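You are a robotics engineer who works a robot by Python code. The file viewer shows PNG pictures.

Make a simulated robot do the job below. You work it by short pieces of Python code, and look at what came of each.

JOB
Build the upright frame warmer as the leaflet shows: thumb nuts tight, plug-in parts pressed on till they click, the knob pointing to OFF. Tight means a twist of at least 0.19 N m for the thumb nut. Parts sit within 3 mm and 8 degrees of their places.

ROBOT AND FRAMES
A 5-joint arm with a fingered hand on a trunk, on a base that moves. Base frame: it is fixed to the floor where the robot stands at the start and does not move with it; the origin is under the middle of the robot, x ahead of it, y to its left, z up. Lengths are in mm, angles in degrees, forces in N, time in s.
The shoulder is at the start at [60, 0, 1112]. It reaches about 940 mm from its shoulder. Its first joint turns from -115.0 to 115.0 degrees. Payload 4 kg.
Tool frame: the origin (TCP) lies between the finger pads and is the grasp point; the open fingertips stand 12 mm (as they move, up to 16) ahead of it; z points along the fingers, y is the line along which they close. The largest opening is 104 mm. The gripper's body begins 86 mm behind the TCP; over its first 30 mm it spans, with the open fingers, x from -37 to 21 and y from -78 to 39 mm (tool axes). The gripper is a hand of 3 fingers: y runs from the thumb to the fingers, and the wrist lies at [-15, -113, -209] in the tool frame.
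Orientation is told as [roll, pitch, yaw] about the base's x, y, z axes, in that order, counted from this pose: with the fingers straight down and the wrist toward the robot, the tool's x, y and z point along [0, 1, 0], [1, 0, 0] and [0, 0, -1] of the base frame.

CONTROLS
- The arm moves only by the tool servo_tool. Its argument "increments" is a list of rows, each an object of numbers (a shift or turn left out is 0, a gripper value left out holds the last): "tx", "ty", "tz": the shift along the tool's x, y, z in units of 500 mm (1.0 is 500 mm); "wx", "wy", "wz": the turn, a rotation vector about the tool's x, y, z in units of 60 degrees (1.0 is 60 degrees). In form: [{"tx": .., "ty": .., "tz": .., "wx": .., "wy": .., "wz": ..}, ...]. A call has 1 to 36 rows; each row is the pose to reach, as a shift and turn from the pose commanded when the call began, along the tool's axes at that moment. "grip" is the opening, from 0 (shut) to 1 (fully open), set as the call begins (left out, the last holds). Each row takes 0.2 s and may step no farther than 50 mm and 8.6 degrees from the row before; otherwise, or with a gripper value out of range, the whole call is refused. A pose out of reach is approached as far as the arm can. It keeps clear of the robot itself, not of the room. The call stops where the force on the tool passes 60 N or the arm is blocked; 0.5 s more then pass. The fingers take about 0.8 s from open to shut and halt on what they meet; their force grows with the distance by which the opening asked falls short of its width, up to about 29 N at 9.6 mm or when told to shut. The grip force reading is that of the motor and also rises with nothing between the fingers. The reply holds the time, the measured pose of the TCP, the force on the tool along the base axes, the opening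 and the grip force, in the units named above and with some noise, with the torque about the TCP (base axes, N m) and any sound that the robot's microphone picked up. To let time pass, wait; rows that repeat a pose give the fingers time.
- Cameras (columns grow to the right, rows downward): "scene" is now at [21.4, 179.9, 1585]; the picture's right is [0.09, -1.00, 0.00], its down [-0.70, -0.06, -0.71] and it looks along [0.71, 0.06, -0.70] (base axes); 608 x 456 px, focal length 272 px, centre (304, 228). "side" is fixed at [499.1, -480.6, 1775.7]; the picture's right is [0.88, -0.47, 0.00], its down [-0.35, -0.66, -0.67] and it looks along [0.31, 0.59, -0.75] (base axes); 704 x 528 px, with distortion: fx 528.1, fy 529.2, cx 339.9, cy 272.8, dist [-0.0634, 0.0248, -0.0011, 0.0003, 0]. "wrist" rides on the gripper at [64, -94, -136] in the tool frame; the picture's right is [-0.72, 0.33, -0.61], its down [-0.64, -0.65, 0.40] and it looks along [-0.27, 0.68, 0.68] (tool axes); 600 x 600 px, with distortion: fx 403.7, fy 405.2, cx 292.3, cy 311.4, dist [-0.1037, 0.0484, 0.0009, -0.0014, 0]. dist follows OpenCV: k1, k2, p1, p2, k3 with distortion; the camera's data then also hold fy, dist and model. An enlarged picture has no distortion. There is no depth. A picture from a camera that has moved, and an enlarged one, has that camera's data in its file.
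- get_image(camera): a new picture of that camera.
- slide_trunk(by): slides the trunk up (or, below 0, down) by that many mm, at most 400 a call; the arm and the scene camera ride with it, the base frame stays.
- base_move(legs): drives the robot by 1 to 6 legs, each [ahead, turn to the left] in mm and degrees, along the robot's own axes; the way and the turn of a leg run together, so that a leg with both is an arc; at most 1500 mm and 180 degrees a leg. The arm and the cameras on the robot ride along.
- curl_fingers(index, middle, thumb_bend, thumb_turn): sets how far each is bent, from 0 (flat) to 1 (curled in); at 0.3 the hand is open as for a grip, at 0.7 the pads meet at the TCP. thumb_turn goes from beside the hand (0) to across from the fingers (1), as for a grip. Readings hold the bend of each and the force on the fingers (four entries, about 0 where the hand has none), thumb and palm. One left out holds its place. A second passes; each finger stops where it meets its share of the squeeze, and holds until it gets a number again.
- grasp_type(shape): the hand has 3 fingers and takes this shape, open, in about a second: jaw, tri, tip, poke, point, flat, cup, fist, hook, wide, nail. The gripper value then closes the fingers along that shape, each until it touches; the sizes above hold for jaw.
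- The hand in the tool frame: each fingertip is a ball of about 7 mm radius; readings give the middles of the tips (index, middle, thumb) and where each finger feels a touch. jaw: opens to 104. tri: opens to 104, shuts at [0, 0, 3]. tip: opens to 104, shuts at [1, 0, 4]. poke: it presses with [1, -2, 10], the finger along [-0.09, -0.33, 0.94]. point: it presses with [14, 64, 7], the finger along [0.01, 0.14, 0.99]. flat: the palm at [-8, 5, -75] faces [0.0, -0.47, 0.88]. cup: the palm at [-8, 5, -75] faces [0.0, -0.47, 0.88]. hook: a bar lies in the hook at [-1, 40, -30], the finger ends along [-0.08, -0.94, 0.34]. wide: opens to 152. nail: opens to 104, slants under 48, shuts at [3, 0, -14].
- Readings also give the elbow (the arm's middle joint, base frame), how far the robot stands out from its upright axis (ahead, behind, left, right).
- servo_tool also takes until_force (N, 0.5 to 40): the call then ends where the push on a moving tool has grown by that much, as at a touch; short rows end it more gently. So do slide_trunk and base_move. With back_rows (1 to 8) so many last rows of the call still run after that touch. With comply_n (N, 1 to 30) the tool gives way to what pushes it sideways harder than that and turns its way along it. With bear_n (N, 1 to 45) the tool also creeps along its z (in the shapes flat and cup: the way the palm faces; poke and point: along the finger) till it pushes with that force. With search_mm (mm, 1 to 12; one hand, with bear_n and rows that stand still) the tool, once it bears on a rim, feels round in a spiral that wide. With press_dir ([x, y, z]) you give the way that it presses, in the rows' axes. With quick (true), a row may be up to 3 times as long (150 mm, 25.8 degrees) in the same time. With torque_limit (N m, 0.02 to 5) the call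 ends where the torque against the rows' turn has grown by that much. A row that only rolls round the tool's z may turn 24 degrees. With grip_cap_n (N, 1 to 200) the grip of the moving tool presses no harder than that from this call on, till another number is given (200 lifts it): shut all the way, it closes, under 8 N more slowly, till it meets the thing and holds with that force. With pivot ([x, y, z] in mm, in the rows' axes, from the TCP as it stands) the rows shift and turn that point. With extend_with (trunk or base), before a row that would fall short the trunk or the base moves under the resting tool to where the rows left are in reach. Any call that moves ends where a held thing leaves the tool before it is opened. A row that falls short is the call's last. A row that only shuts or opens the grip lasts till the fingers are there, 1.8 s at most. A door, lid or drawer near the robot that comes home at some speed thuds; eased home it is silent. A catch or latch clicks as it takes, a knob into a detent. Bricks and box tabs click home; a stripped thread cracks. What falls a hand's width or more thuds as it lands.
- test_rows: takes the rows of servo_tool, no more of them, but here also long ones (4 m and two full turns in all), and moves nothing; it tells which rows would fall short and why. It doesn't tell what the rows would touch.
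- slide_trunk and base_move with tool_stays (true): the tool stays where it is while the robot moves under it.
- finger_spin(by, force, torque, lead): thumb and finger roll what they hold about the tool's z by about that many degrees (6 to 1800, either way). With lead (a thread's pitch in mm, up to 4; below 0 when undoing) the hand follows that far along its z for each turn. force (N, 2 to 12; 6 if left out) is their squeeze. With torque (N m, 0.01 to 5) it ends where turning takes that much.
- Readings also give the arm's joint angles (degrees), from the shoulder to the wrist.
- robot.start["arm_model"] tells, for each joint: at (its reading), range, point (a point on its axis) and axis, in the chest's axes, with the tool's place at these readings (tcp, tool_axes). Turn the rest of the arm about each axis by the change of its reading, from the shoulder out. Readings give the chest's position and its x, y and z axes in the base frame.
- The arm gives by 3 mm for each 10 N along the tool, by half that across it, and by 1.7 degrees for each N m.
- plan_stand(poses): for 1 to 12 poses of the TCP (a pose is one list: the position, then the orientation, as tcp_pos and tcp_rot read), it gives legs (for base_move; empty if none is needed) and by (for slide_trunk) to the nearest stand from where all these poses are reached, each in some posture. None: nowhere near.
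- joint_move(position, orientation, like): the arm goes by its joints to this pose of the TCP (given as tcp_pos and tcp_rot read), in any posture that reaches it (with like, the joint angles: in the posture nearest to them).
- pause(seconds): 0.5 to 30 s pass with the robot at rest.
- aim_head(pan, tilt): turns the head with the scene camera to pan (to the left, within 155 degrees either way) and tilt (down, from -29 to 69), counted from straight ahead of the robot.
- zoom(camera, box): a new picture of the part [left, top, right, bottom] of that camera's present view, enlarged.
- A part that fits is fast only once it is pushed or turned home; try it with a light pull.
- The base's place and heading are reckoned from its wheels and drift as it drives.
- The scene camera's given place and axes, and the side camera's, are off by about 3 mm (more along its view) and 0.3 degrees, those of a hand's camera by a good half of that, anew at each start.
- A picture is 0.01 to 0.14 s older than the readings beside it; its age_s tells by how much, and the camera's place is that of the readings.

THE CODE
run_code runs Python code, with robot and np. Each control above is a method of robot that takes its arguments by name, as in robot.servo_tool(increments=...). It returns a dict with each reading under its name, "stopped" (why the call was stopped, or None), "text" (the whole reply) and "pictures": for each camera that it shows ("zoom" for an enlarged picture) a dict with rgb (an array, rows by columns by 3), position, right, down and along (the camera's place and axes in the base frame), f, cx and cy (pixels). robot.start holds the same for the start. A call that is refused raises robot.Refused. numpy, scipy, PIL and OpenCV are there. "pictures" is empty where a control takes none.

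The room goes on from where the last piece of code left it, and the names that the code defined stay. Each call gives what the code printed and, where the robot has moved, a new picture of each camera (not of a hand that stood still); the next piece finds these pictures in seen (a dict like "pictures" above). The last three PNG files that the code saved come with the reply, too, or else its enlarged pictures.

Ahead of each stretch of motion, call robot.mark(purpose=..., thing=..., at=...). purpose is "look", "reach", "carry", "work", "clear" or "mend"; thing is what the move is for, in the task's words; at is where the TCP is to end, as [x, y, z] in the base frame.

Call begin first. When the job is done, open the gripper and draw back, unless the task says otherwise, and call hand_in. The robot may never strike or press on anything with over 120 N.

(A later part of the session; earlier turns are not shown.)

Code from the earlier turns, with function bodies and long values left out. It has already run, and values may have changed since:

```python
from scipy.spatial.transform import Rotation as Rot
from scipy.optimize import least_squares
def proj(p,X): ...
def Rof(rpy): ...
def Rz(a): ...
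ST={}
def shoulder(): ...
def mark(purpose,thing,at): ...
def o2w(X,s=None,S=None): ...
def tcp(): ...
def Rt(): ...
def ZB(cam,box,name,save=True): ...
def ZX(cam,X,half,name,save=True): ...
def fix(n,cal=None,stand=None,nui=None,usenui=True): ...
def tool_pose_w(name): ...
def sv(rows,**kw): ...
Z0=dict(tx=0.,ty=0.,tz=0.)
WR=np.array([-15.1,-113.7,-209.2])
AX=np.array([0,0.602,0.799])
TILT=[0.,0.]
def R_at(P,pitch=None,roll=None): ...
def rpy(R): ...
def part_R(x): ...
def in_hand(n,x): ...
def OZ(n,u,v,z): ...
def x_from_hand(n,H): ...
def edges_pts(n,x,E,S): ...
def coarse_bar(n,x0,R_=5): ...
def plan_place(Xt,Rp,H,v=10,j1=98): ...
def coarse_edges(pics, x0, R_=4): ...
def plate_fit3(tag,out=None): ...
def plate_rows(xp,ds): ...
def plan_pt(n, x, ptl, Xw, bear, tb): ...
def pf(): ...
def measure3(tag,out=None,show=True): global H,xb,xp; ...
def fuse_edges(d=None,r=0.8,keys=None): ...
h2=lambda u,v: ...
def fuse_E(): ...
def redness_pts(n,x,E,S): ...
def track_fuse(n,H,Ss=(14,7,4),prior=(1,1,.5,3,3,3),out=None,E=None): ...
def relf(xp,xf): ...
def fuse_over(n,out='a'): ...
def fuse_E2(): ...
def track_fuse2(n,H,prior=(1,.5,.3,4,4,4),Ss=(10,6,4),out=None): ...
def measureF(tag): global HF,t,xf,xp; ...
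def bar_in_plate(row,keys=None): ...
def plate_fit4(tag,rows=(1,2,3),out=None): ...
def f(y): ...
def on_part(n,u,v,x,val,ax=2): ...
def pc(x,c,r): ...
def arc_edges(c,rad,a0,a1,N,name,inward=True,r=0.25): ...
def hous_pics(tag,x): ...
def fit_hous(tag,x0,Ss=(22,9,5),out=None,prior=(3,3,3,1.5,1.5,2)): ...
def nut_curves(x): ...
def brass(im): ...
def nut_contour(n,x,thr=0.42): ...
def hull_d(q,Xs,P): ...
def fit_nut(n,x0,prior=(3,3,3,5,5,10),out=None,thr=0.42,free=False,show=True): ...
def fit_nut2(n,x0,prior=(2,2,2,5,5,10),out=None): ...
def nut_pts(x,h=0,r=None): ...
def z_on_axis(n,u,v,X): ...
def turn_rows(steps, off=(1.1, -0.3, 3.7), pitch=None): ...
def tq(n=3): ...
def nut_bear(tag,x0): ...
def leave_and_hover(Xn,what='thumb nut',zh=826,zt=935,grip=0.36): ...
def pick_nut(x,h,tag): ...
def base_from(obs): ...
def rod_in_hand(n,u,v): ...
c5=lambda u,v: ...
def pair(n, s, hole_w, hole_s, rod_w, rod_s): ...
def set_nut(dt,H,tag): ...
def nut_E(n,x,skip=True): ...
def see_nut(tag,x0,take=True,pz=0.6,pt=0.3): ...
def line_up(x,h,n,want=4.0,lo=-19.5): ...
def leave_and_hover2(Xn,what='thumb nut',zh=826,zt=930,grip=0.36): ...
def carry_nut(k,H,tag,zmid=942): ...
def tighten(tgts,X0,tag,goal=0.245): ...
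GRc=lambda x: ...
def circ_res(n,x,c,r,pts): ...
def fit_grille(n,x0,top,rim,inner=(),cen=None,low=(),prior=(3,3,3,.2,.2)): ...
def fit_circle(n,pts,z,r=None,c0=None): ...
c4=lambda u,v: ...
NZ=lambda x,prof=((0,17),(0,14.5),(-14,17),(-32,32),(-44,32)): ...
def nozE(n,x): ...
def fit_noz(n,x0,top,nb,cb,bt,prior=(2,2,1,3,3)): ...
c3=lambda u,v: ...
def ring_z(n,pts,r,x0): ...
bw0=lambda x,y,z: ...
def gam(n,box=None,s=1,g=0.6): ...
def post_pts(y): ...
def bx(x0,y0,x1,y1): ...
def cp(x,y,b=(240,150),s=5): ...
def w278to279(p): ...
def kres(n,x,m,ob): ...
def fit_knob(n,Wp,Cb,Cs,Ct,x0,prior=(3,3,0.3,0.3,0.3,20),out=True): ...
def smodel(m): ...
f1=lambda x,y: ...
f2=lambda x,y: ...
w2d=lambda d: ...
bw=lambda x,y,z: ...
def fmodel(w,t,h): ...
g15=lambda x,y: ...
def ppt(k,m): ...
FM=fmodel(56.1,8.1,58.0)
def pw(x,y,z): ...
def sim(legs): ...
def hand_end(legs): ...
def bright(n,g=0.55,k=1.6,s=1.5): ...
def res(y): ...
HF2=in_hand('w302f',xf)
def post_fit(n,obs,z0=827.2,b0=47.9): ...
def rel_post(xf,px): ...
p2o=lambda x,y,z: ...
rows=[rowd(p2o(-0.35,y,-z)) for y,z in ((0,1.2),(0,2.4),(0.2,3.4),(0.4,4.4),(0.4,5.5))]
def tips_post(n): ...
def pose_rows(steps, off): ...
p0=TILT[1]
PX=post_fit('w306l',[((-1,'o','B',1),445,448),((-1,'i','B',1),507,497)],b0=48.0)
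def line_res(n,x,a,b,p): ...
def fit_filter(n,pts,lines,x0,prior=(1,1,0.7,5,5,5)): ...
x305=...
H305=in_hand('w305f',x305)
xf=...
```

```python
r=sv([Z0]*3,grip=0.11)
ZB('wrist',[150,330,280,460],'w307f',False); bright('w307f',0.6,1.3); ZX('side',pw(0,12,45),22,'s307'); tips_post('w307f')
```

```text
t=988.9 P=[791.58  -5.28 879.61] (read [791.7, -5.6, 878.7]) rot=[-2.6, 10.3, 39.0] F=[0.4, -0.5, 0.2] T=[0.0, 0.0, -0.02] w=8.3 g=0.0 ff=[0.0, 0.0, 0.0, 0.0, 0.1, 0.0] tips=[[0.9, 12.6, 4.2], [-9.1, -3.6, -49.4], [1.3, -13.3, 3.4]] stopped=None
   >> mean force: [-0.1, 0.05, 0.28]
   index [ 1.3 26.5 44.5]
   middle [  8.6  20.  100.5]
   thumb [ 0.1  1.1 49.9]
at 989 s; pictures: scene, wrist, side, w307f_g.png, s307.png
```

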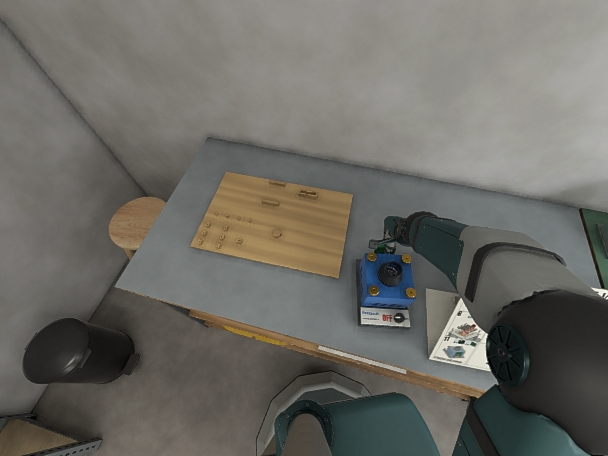

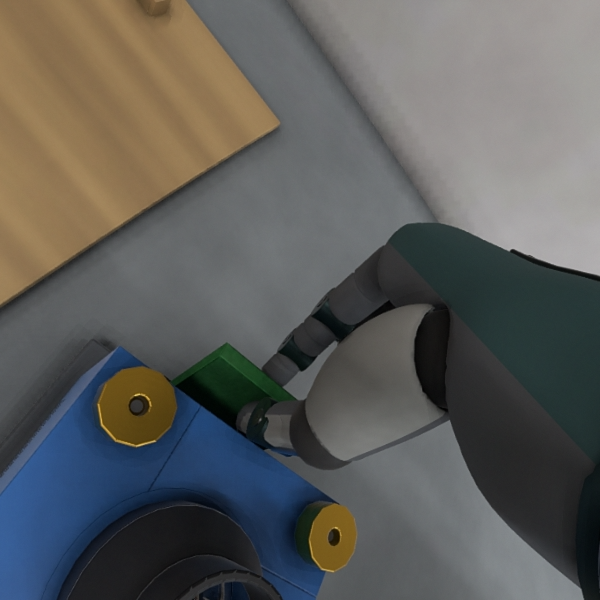

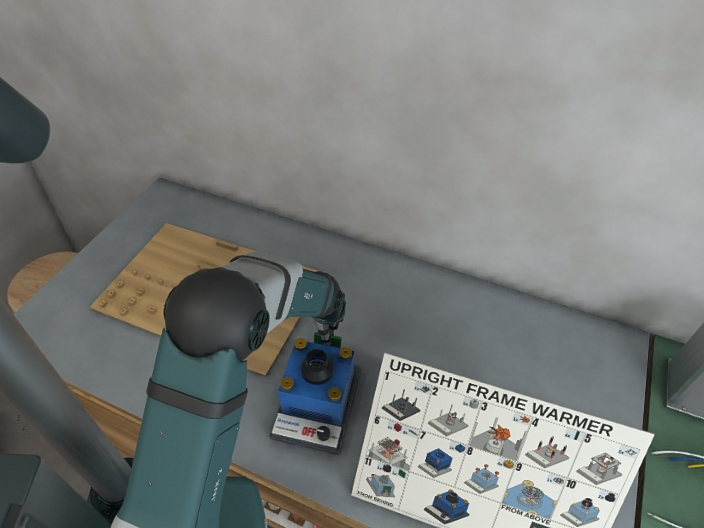

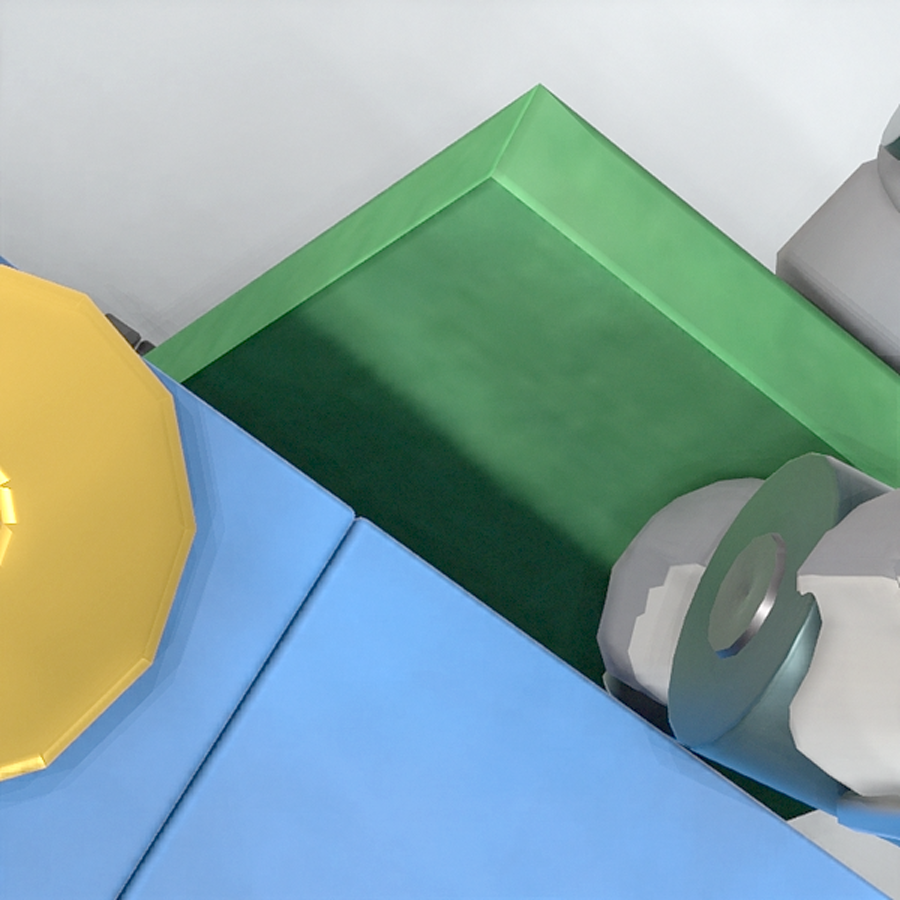

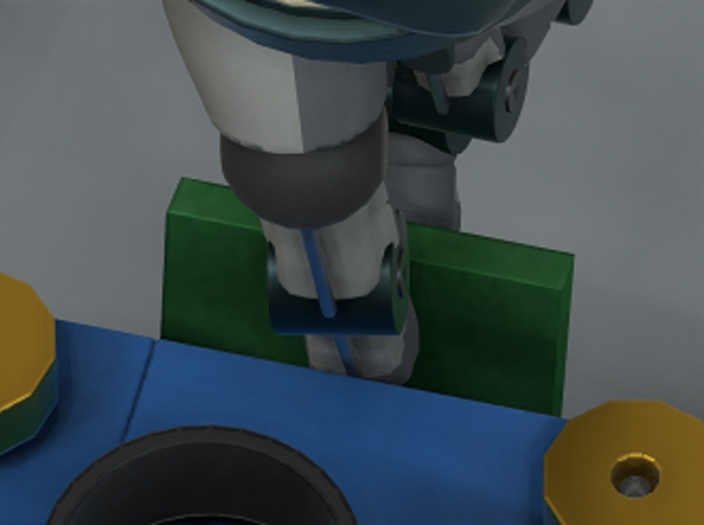

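```python
IX=(0.9,12.6,4.2)
steps=[(13,(0,0.5,1.5)),(18,(0,0.9,3.2)),(24,(0,1.1,4.5)),(30,(0,1.2,5.3)),(34,(0,1.0,5.5)),(35,(0,1.0,5.5))]
rows=pose_rows(steps,IX); print(robot.test_rows(increments=rows)['text'])
r=sv(rows); TILT[1]=35.0
ZB('wrist',[130,290,330,490],'w308f',False); bright('w308f',0.6,1.3); ZX('side',pw(0,12,45),22,'s308'); tips_post('w308f')
```

```text
Traceback (most recent call last):
  File "code452", line 3, in <module>
    rows=pose_rows(steps,IX); print(robot.test_rows(increments=rows)['text'])
  File "code449", line 6, in pose_rows
    for i in range(4): Rb=R_at(P,pitch=pt,roll=TILT[0]); P=X+p2o(*d)-Rb@np.array(off,float)
                          ~~~~^^^^^^^^^^^^^^^^^^^^^^^^^
  File "code59", line 16, in R_at
    return Rof([roll,pitch,yaw_for(P,roll,pitch)])
                           ~~~~~~~^^^^^^^^^^^^^^
  File "code59", line 13, in yaw_for
    return brentq(f,y0-25,y0+25)
ValueError: f(a) and f(b) must have different signs
at 989 s; pictures: none, as the robot has not moved
```

```python
print(AX,WR,ST['joint angles'])
R00=Rof([0,0,0]); AXn=np.array(AX)/np.linalg.norm(AX)
def R_j(P,ph,q7):
    Rl=Rot.from_rotvec([0,np.radians(ph),0]).as_matrix()@R00@Rot.from_rotvec(AXn*np.radians(q7)).as_matrix()
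    d=(np.array(P)-shoulder())[:2]; off=-(Rl@WR)[1]
    az=np.degrees(np.arctan2(d[1],d[0])-np.arcsin(off/np.linalg.norm(d))); return Rz(az)@Rl
def j_now():
    s=least_squares(lambda y:Rot.from_matrix(R_j(tcp(),*y).T@Rt()).as_rotvec(),[10,0]); return s.x
JN=j_now(); print(JN,rpy(R_j(tcp(),*JN)),rpy(Rt()),rpy(R_at(tcp())))
def jrows(steps,off,j0=None):
    # steps: (wrist pitch, roll joint, shift in the post frame) of the tool point off
    P0=tcp(); j0=JN if j0 is None else j0; Ra=R_j(P0,*j0); X=P0+Ra@np.array(off,float); rows=[]
    for ph,q7,d in steps:
        P=P0.copy()
        for i in range(4): Rb=R_j(P,ph,q7); P=X+p2o(*d)-Rb@np.array(off,float)
        t=Ra.T@(P-P0)/500; w=np.degrees(Rot.from_matrix(Ra.T@Rb).as_rotvec())/60
        rows.append(dict(tx=float(t[0]),ty=float(t[1]),tz=float(t[2]),wx=float(w[0]),wy=float(w[1]),wz=float(w[2])))
    print('end rpy',rpy(Rb).round(1)); return rows
rows=jrows([(p,JN[1],d) for p,d in steps],IX); print(robot.test_rows(increments=rows)['text'])
```

```text
[0.  0.6 0.8] [ -15.1 -113.7 -209.2] [-71.9, 37.6, 0.0, 103.5, 0.0, 12.1, -5.7]
[10.2  -5.71] [-2.61 10.3  39.14] [-2.63 10.31 39.13] [-2.77 10.75 39.52]
end rpy [-0.2 35.  40.1]
every row is in reach
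fingertips at the last pose, as now bent (base frame): [[801.0, 3.0, 877.0], [820.0, 6.0, 931.0], [785.0, -10.0, 893.0]]
at 989 s; pictures: scene, wrist, side
```

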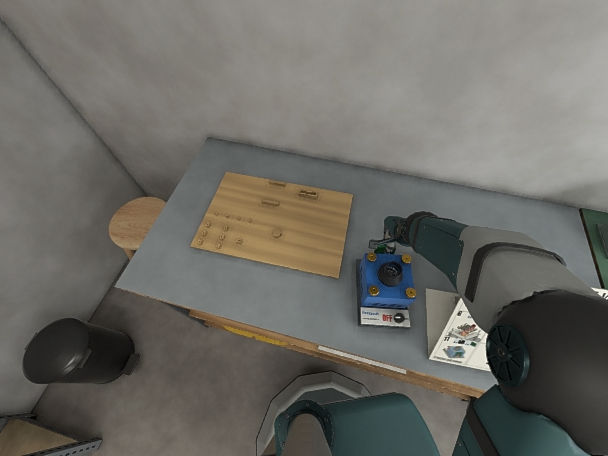

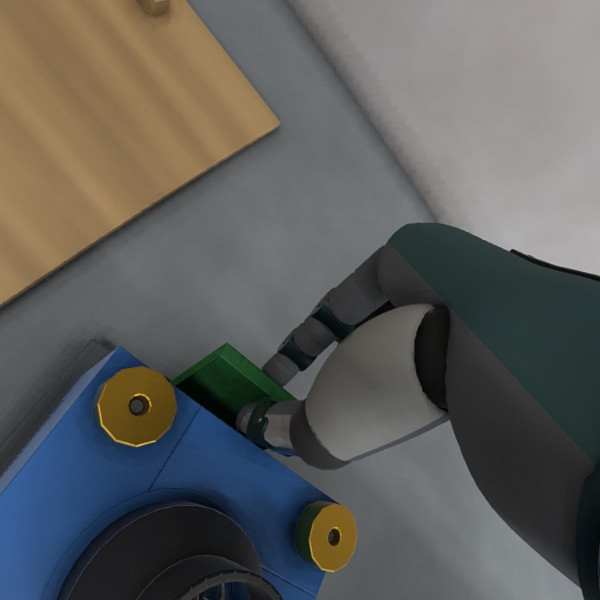

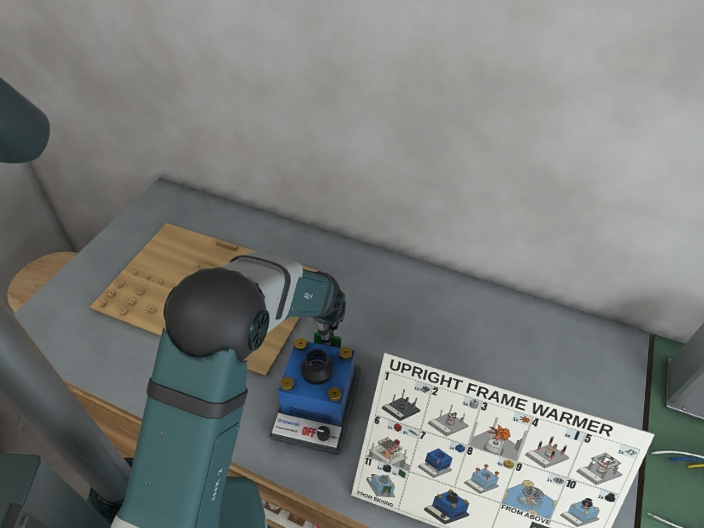

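```python
ps=[10.8,12,14,16.5,19,21.5,24,26.5,29,31.5,33.5,35]
zs=[1.5,2.8,3.6,4.2,4.6,5,5.2,5.4,5.5,5.5,5.5,5.5]; ys=[0.6,1.0,1.2,1.2,1.2,1.2,1.2,1.2,1.2,1.2,1.1,1.0]
rows=jrows([(p,JN[1],(0,y,z)) for p,y,z in zip(ps,ys,zs)],IX)
r=sv(rows,until_force=4); JN=j_now(); print(JN)
ZB('wrist',[130,290,330,490],'w308f',False); bright('w308f',0.6,1.3); ZX('side',pw(0,12,45),22,'s308'); tips_post('w308f')
```

```text
end rpy [-0.2 35.  40.1]
t=991.8 P=[795.38  -2.19 888.02] (read [795.1, -1.9, 888.0]) rot=[-0.2, 35.1, 39.9] F=[0.1, -1.2, 0.2] T=[0.0, -0.02, 0.0] w=8.3 g=0.1 ff=[0.0, 0.0, 0.0, 0.0, 0.1, 0.0] tips=[[0.9, 12.6, 4.2], [-9.1, -3.9, -47.1], [1.3, -13.3, 3.4]] stopped=None
[35.06 -5.72]
   index [ 1.  27.  49.2]
   middle [ 10.9  42.9 100.7]
   thumb [ 0.3  6.3 64.8]
at 992 s; pictures: scene, wrist, side, w308f_g.png, s308.png
```

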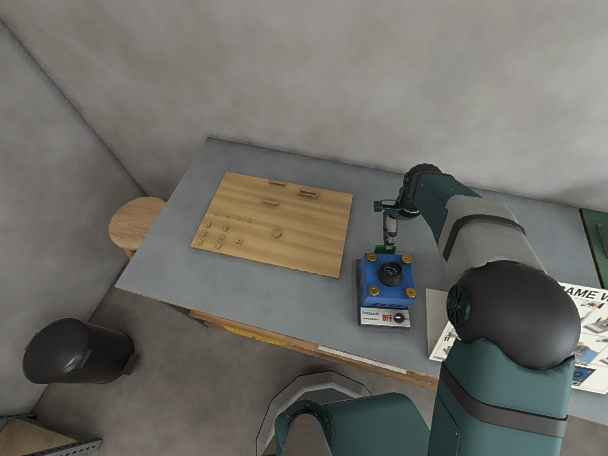

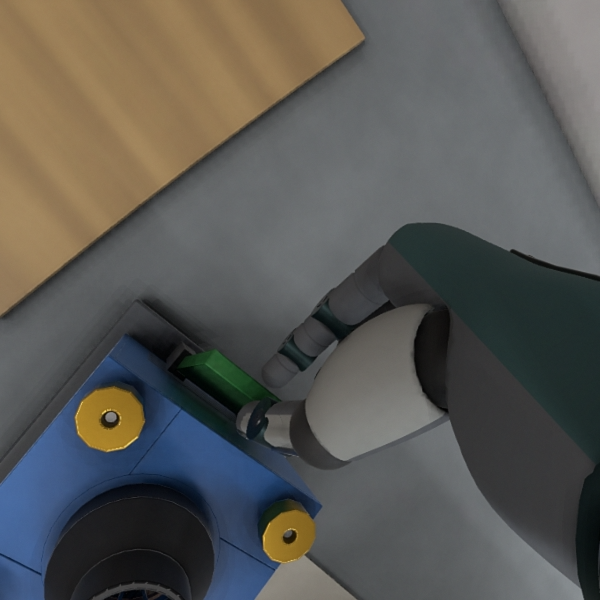

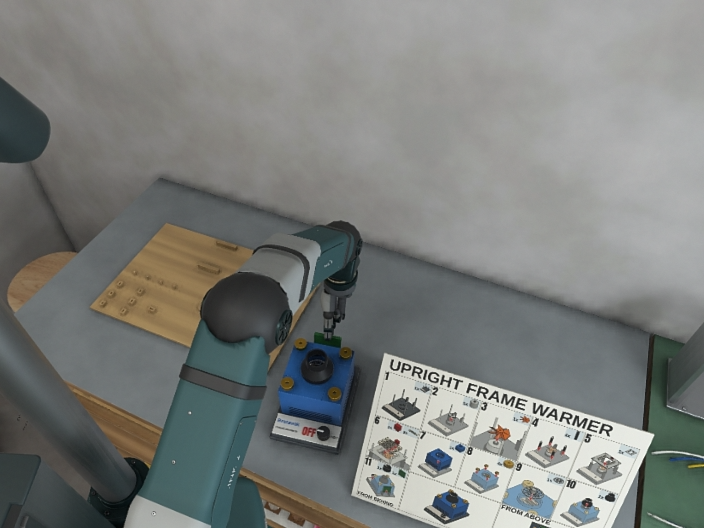

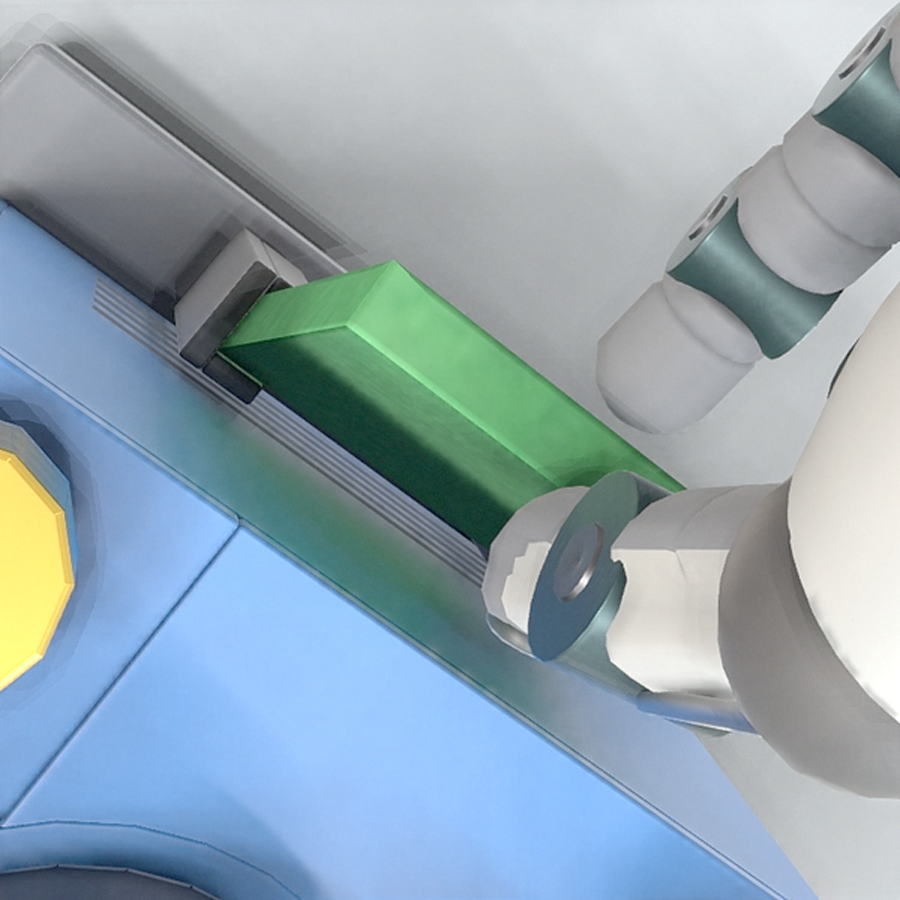

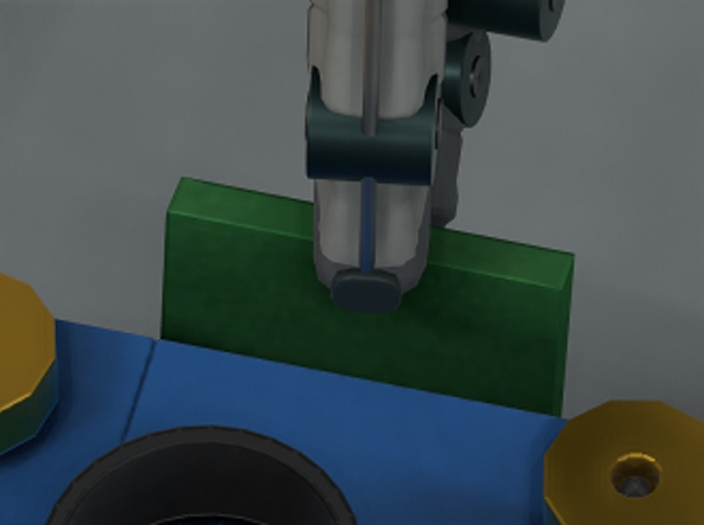

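```python
mark('work','filter',tcp()+p2o(0,-15,1.5))
rows=jrows([(JN[0],JN[1],(0,-y,z)) for y,z in ((0.8,1.0),(3,1.6),(6,1.7),(9,1.7),(12,1.6),(14.5,1.5))],IX)
r=sv(rows,until_force=2.5); JN=j_now()
ZB('wrist',[130,290,330,490],'w309f',False); bright('w309f',0.6,1.3); ZX('side',pw(0,12,45),22,'s309'); tips_post('w309f')
```

```text
end rpy [-0.2 35.1 40. ]
t=993.4 P=[785.11 -12.75 888.76] (read [785.9, -11.0, 890.4]) rot=[-0.2, 35.0, 40.1] F=[-0.2, 0.0, 0.3] T=[0.0, 0.0, -0.03] w=8.3 g=0.1 ff=[0.1, 0.0, 0.1, 0.1, 0.1, 0.0] tips=[[0.9, 12.6, 4.2], [-9.1, -3.9, -47.1], [1.3, -13.3, 3.4]] stopped=None
   index [ 2.2 12.4 50. ]
   middle [ 12.3  28.1 101.5]
   thumb [ 1.5 -8.4 65.5]
at 993 s; pictures: scene, wrist, side, w309f_g.png, s309.png
```

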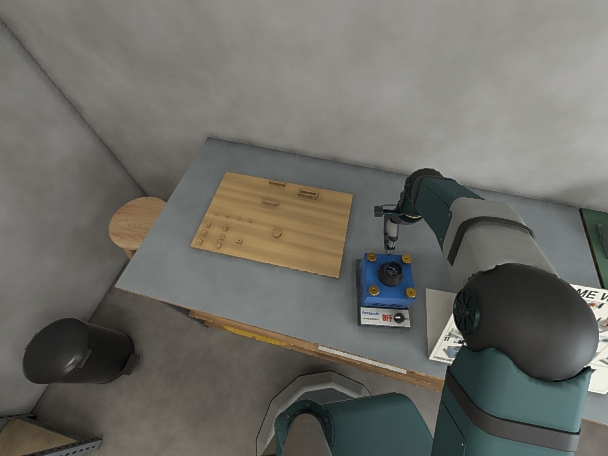

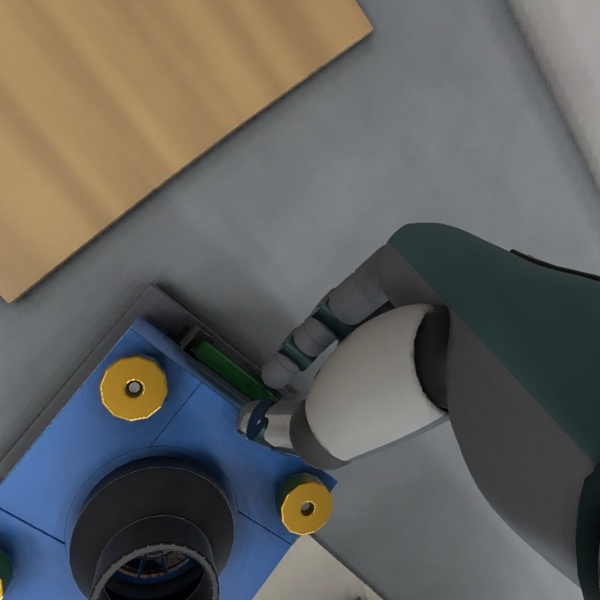

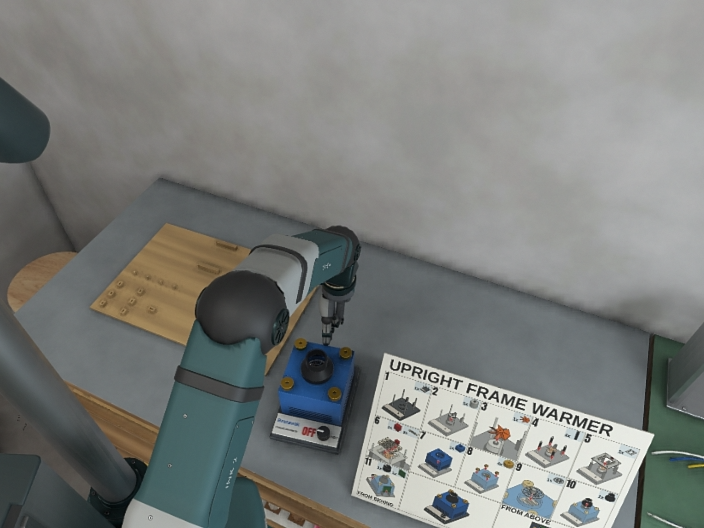

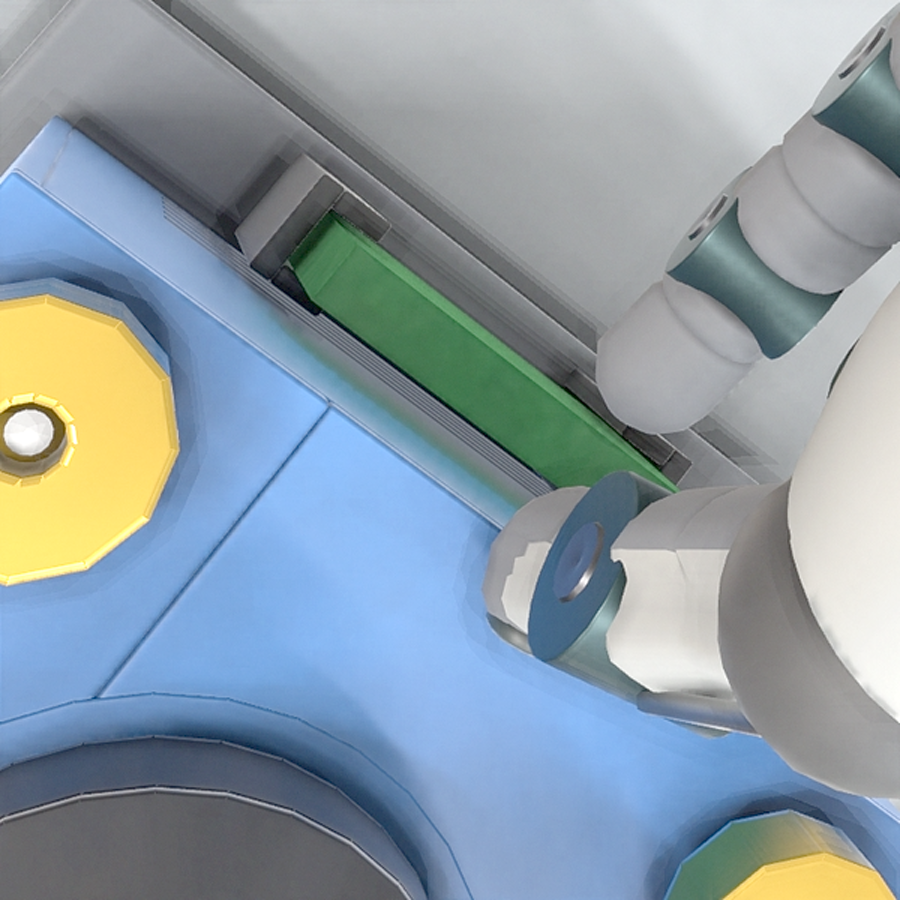

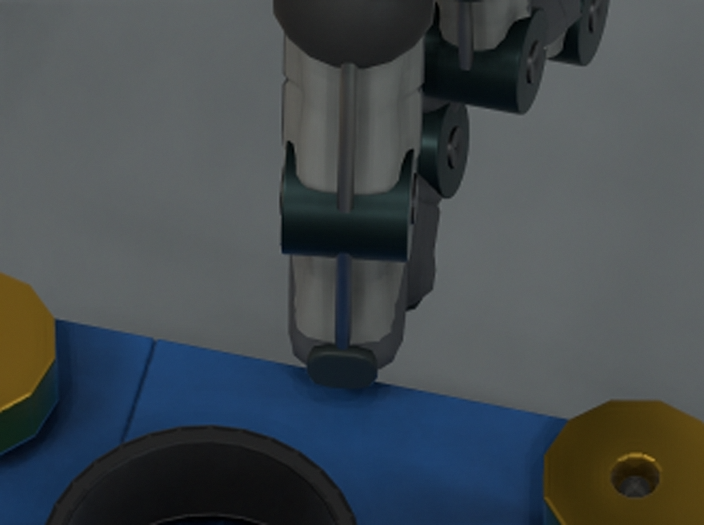

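```python
ZB('wrist',[170,318,240,388],'w310l',False); bright('w310l'); ZB('wrist',[222,385,302,465],'w310t',False); bright('w310t',0.7,1.2); ZX('scene',pw(0,0,70),16,'c310')
```

```text
at 993 s; pictures: w310l_g.png, w310t_g.png, c310.png
```

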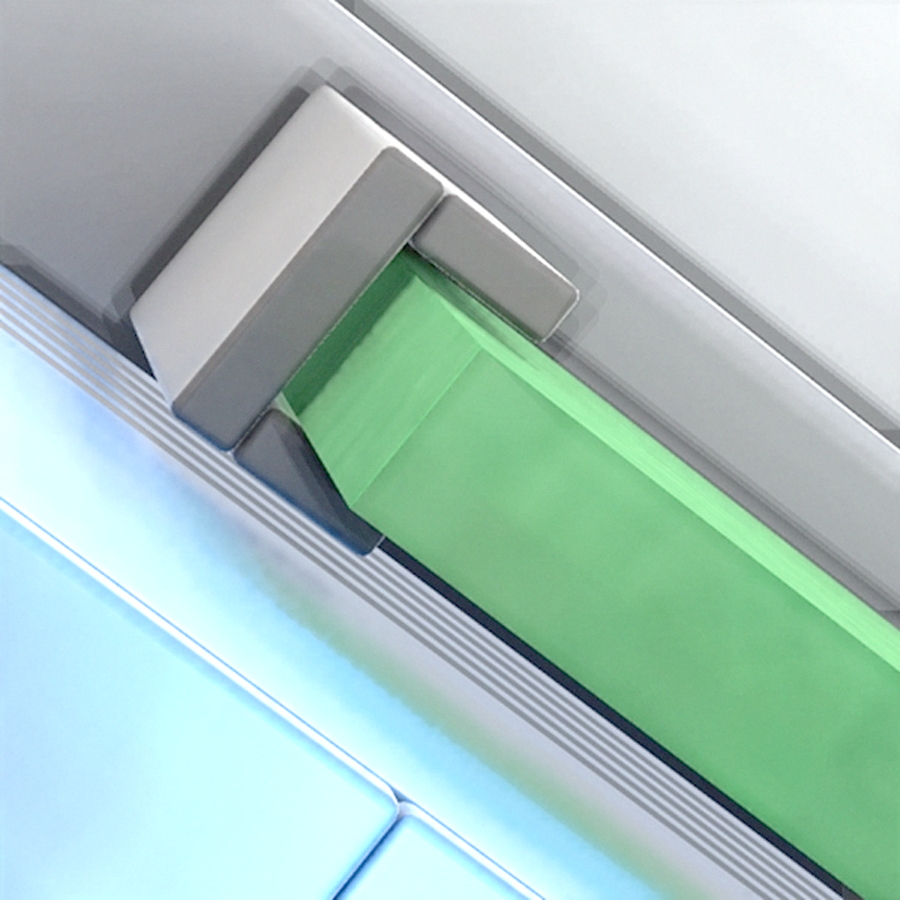

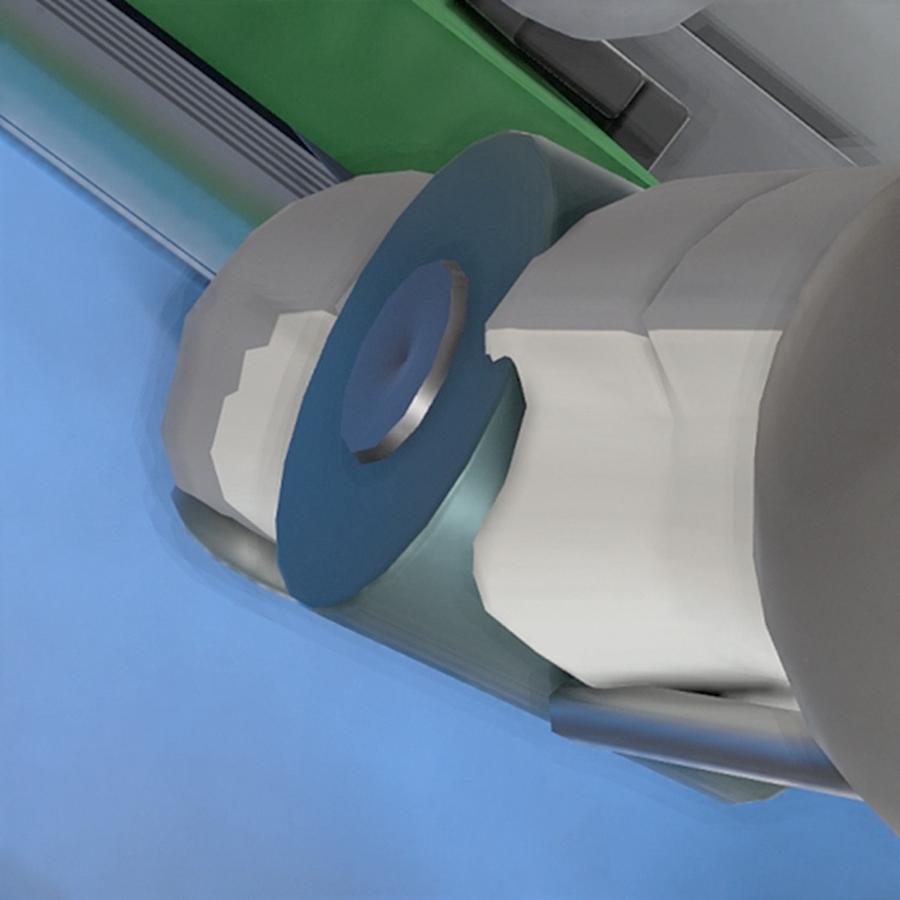

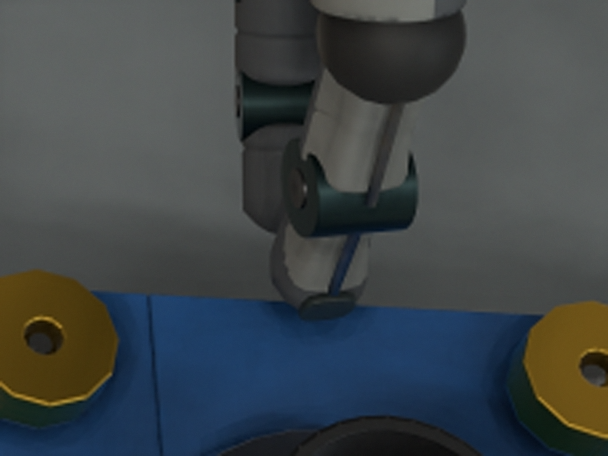

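```python
PX=post_fit('w310l',[((-1,'o','B',1),388,144),((-1,'i','B',1),447,190),((-1,'i','b',1),409,243),((-1,'f','B',1),583,295),((-1,'f','b',1),540,345),((-1,'o','F',1),169,411),((-1,'i','F',1),232,456),((-1,'f','F',1),368,558),((-1,'i','f',1),275,404),((-1,'o','B',0),323,84),((-1,'o','F',0),129,316)],b0=48.0)
toP=lambda X:(Rz(90-PX[5])@(X-PX[:3])).round(2)
print('camera',toP(fix('w310l')['position']))
for z in (22,24,26,28,30): print(z,toP(OZ('w310l',*g15(481,348),PX[2]+z)),toP(OZ('w310l',*g15(351,508),PX[2]+z)))
print('shadow line',toP(OZ('w310l',*g15(416,275),PX[2])),toP(OZ('w310l',*g15(296,414),PX[2])))
print('wall top',toP(OZ('w310l',*g15(200,650),880.7)),'wall foot',toP(OZ('w310l',*g15(0,265),792.7)))
tips_post('w310l')
for nm,p,z in (('nail',(200,555),61),('nail',(280,593),61),('hinge',(330,608),84),('hinge',(550,720),84),('hinge',(735,803),84),('hinge centre L',(400,358),84),('ball back',(370,175),65),('ball left',(163,420),65)):
    print(nm,toP(OZ('w310t',*g15(*p),PX[2]+z)))
```

```text
posts [762.21  73.03 826.93  48.13] [ 0.9  0.   1.4  0.5 -0.1 -0.7 -0.6 -0.6  0.3 -0.5  0.3 -0.2 -0.3  0.5 -0.8  0.2 -0.6  0.8 -0.6  0.  -0.  -0.1 -0.4  0.4]
camera [-62.13   9.09 227.78]
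22 [-26.89   3.44  22.  ] [-26.88  -4.6   22.  ]
24 [-27.23   3.49  24.  ] [-27.22  -4.46  24.  ]
26 [-27.58   3.55  26.  ] [-27.56  -4.33  26.  ]
28 [-27.92   3.6   28.  ] [-27.9  -4.2  28. ]
30 [-28.26   3.66  30.  ] [-28.25  -4.07  30.  ]
shadow line [-27.41   3.61   0.  ] [-27.61  -4.27   0.  ]
wall top [-33.24  -9.13  53.77] wall foot [-38.44  -9.18 -34.23]
   index [ 1.4 13.8 50.2]
   middle [ 11.5  29.5 101.7]
   thumb [ 0.7 -7.  65.7]
nail [  1.42 -17.05  61.  ]
nail [  5.01 -16.47  61.  ]
hinge [ -2.49 -12.4   84.  ]
hinge [  6.45 -11.17  84.  ]
hinge [13.97 -9.81 84.  ]
hinge centre L [-5.92 -4.49 84.  ]
ball back [-3.96 -1.52 65.  ]
ball left [ -4.55 -13.24  65.  ]
at 993 s; pictures: none, as the robot has not moved
```

```python
TH=(1.3,-13.3,3.4)
mark('work','filter',tcp()+p2o(-1,9.5,-34))
rows=jrows([(JN[0],JN[1],d) for d in ((-0.5,4,0.3),(-1,8.5,0),(-1,9.8,-2),(-1,9.8,-6),(-1,9.8,-11),(-1,9.8,-16),(-1,9.8,-21),(-1,9.8,-25))],TH)
r=sv(rows,until_force=2.5); JN=j_now()
ZB('wrist',[180,300,320,440],'w311f',False); bright('w311f',0.6,1.3); ZB('wrist',[222,385,302,465],'w311t',False); bright('w311t',0.6,1.4); tips_post('w311f')
```

```text
end rpy [-0.3 34.9 40.3]
t=995.4 P=[789.46  -5.54 864.73] (read [789.3, -4.1, 865.0]) rot=[-0.3, 35.2, 40.0] F=[0.4, -0.4, -0.2] T=[0.0, 0.03, 0.0] w=8.3 g=0.0 ff=[0.1, 0.0, 0.0, 0.0, 0.0, 0.0] tips=[[0.9, 12.6, 4.2], [-9.1, -3.9, -47.1], [1.3, -13.3, 3.4]] stopped=None
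   index [-1.1 21.8 26.1]
   middle [ 8.8 37.6 77.6]
   thumb [-1.9  1.1 41.7]
at 995 s; pictures: scene, wrist, side, w311f_g.png, w311t_g.png
```

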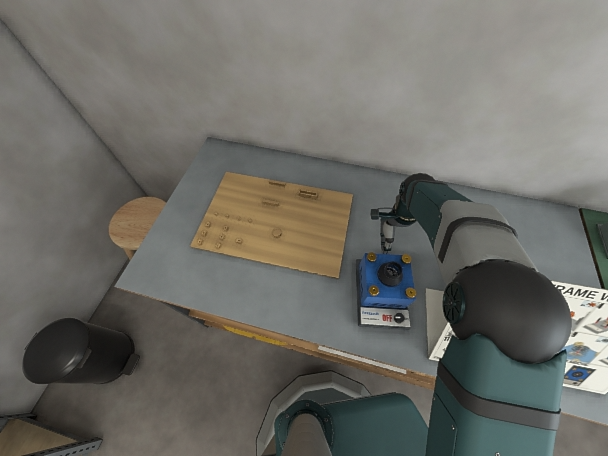

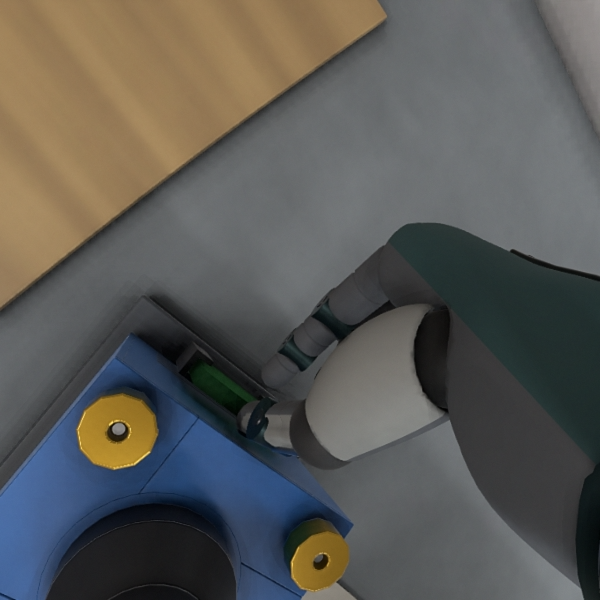

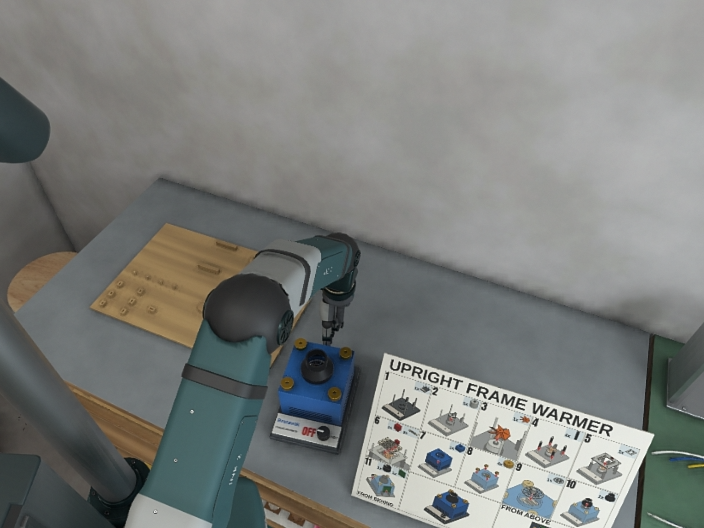

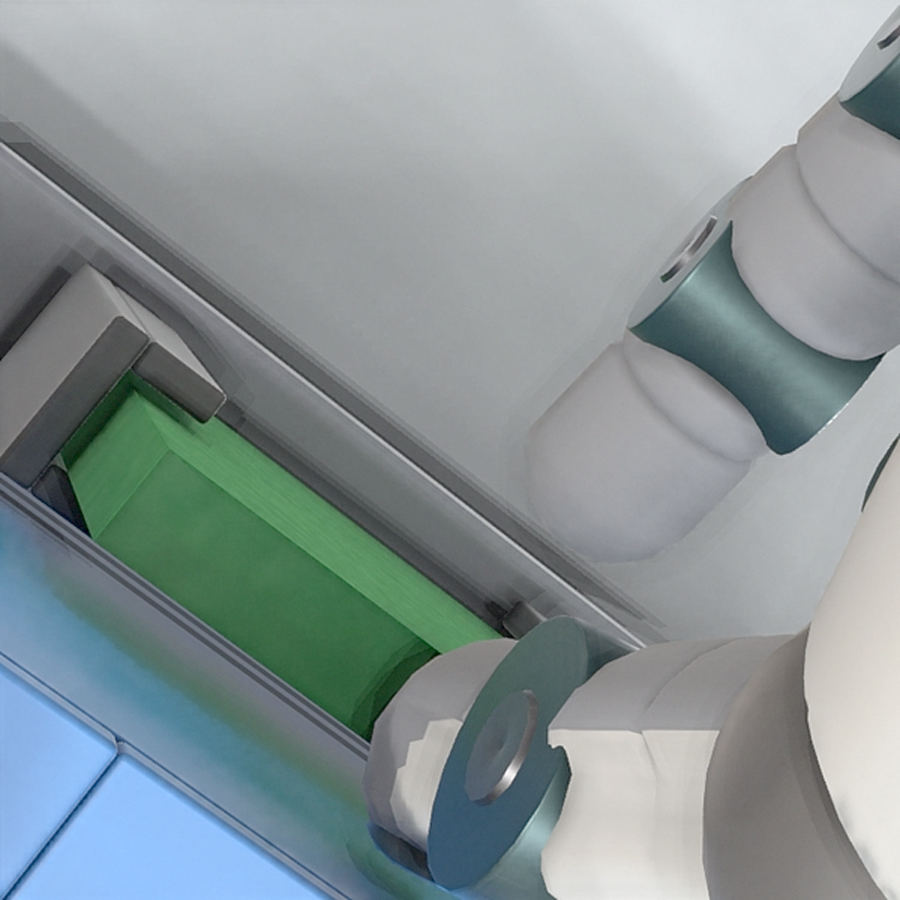

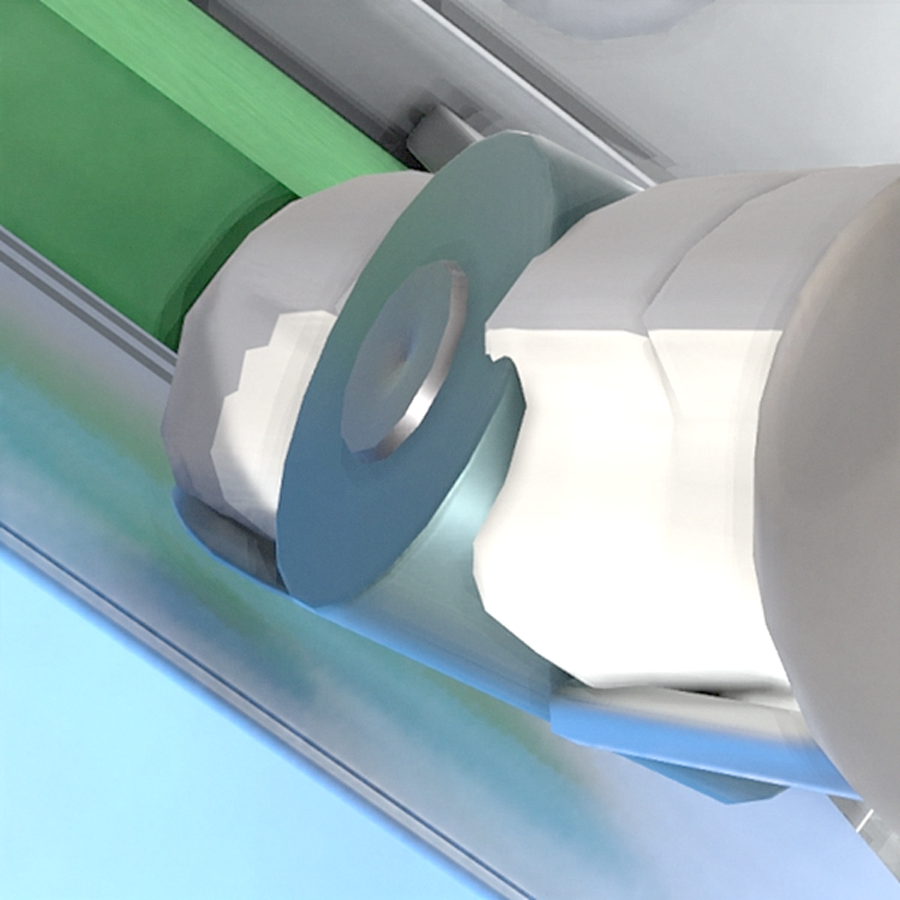

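```python
rows=jrows([(JN[0],JN[1],(0.5,0.4,-z)) for z in (3,5.5,7.5,9,10.5,12,13.5,15,16.5,18)],TH)
r=sv(rows,until_force=9); JN=j_now()
ZB('wrist',[180,300,320,440],'w312f',False); bright('w312f',0.6,1.3); tips_post('w312f')
```

```text
end rpy [-0.2 35.1 40.1]
t=998.0 P=[791.24  -5.05 855.57] (read [792.5, -3.2, 854.6]) rot=[-0.3, 35.2, 40.0] F=[-0.2, 0.0, 5.9] T=[-0.08, 0.06, 0.0] w=9.9 g=0.0 ff=[0.0, 0.0, 0.0, 0.1, 6.1, 0.0] tips=[[0.9, 12.6, 4.2], [-9.1, -3.9, -47.1], [0.0, -14.4, 2.8]] stopped=stopped in row 10: the force on the tool changed by as much as was asked; the commanded pose now lies on the row's line, as far along as the tool got
   >> touch: [-, -, [-1.6, -12.5, 9.7]]
   >> stopped in row 10: the force on the tool changed by as much as was asked; the commanded pose now lies on the row's line, as far along as the tool got
   index [-0.4 23.4 17. ]
   middle [ 9.6 39.3 68.5]
   thumb [ 0.2  2.2 33.7]
at 998 s; pictures: scene, wrist, side, w312f_g.png
```

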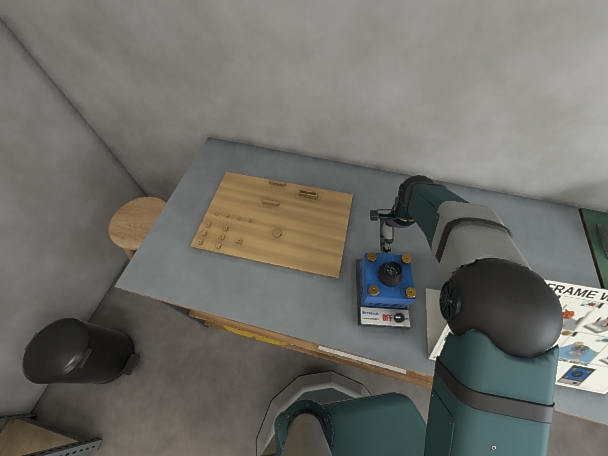

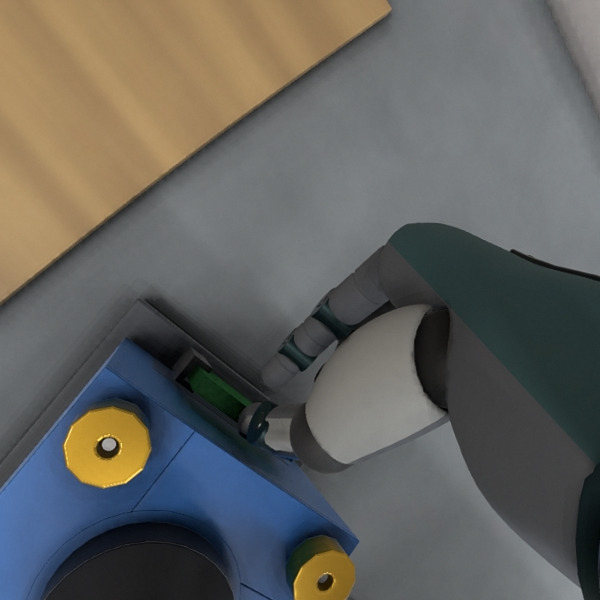

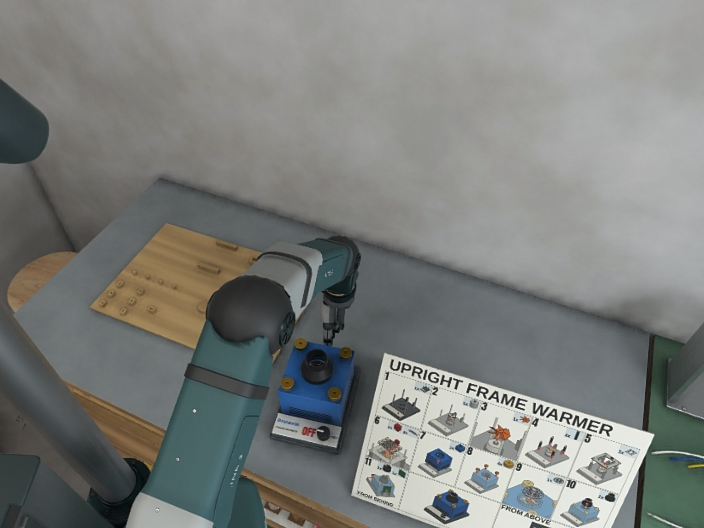

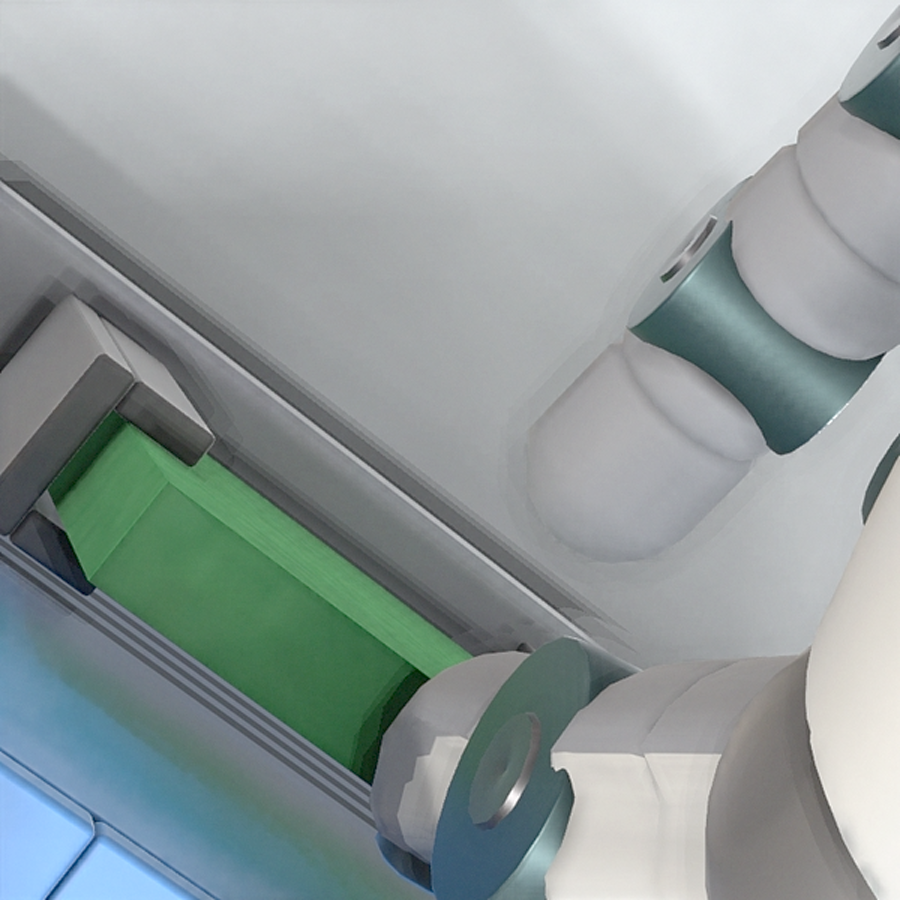

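```python
ZB('wrist',[165,335,235,405],'w312l',False); bright('w312l')
rows=jrows([(JN[0],JN[1],(0,0,-z)) for z in (1,2,3,4,5,6,7,8,9,10)],TH)
r=sv(rows,until_force=10); JN=j_now()
ZB('wrist',[180,300,320,440],'w313f',False); bright('w313f',0.6,1.3); ZB('wrist',[165,335,235,405],'w313l',False); bright('w313l'); tips_post('w313f')
```

```text
end rpy [-0.2 35.1 40.1]
t=999.9 P=[792.25  -4.57 857.04] (read [791.5, -4.0, 857.0]) rot=[-0.3, 35.2, 40.0] F=[-2.0, 0.5, 6.6] T=[-0.06, 0.08, 0.0] w=7.8 g=0.0 ff=[0.0, 0.0, 0.1, 0.0, 6.6, 0.1] tips=[[0.9, 12.6, 4.2], [-9.1, -3.9, -47.1], [-0.7, -12.5, 3.3]] stopped=stopped in row 7: the force on the tool changed by as much as was asked; the commanded pose now lies on the row's line, as far along as the tool got
   >> touch: [-, -, [-0.5, -11.7, 8.2]]
   >> stopped in row 7: the force on the tool changed by as much as was asked; the commanded pose now lies on the row's line, as far along as the tool got
   index [-0.1 24.5 18.4]
   middle [10.  40.4 69.9]
   thumb [ 1.2  4.5 33.6]
at 1000 s; pictures: scene, wrist, side, w312l_g.png, w313f_g.png, w313l_g.png
```

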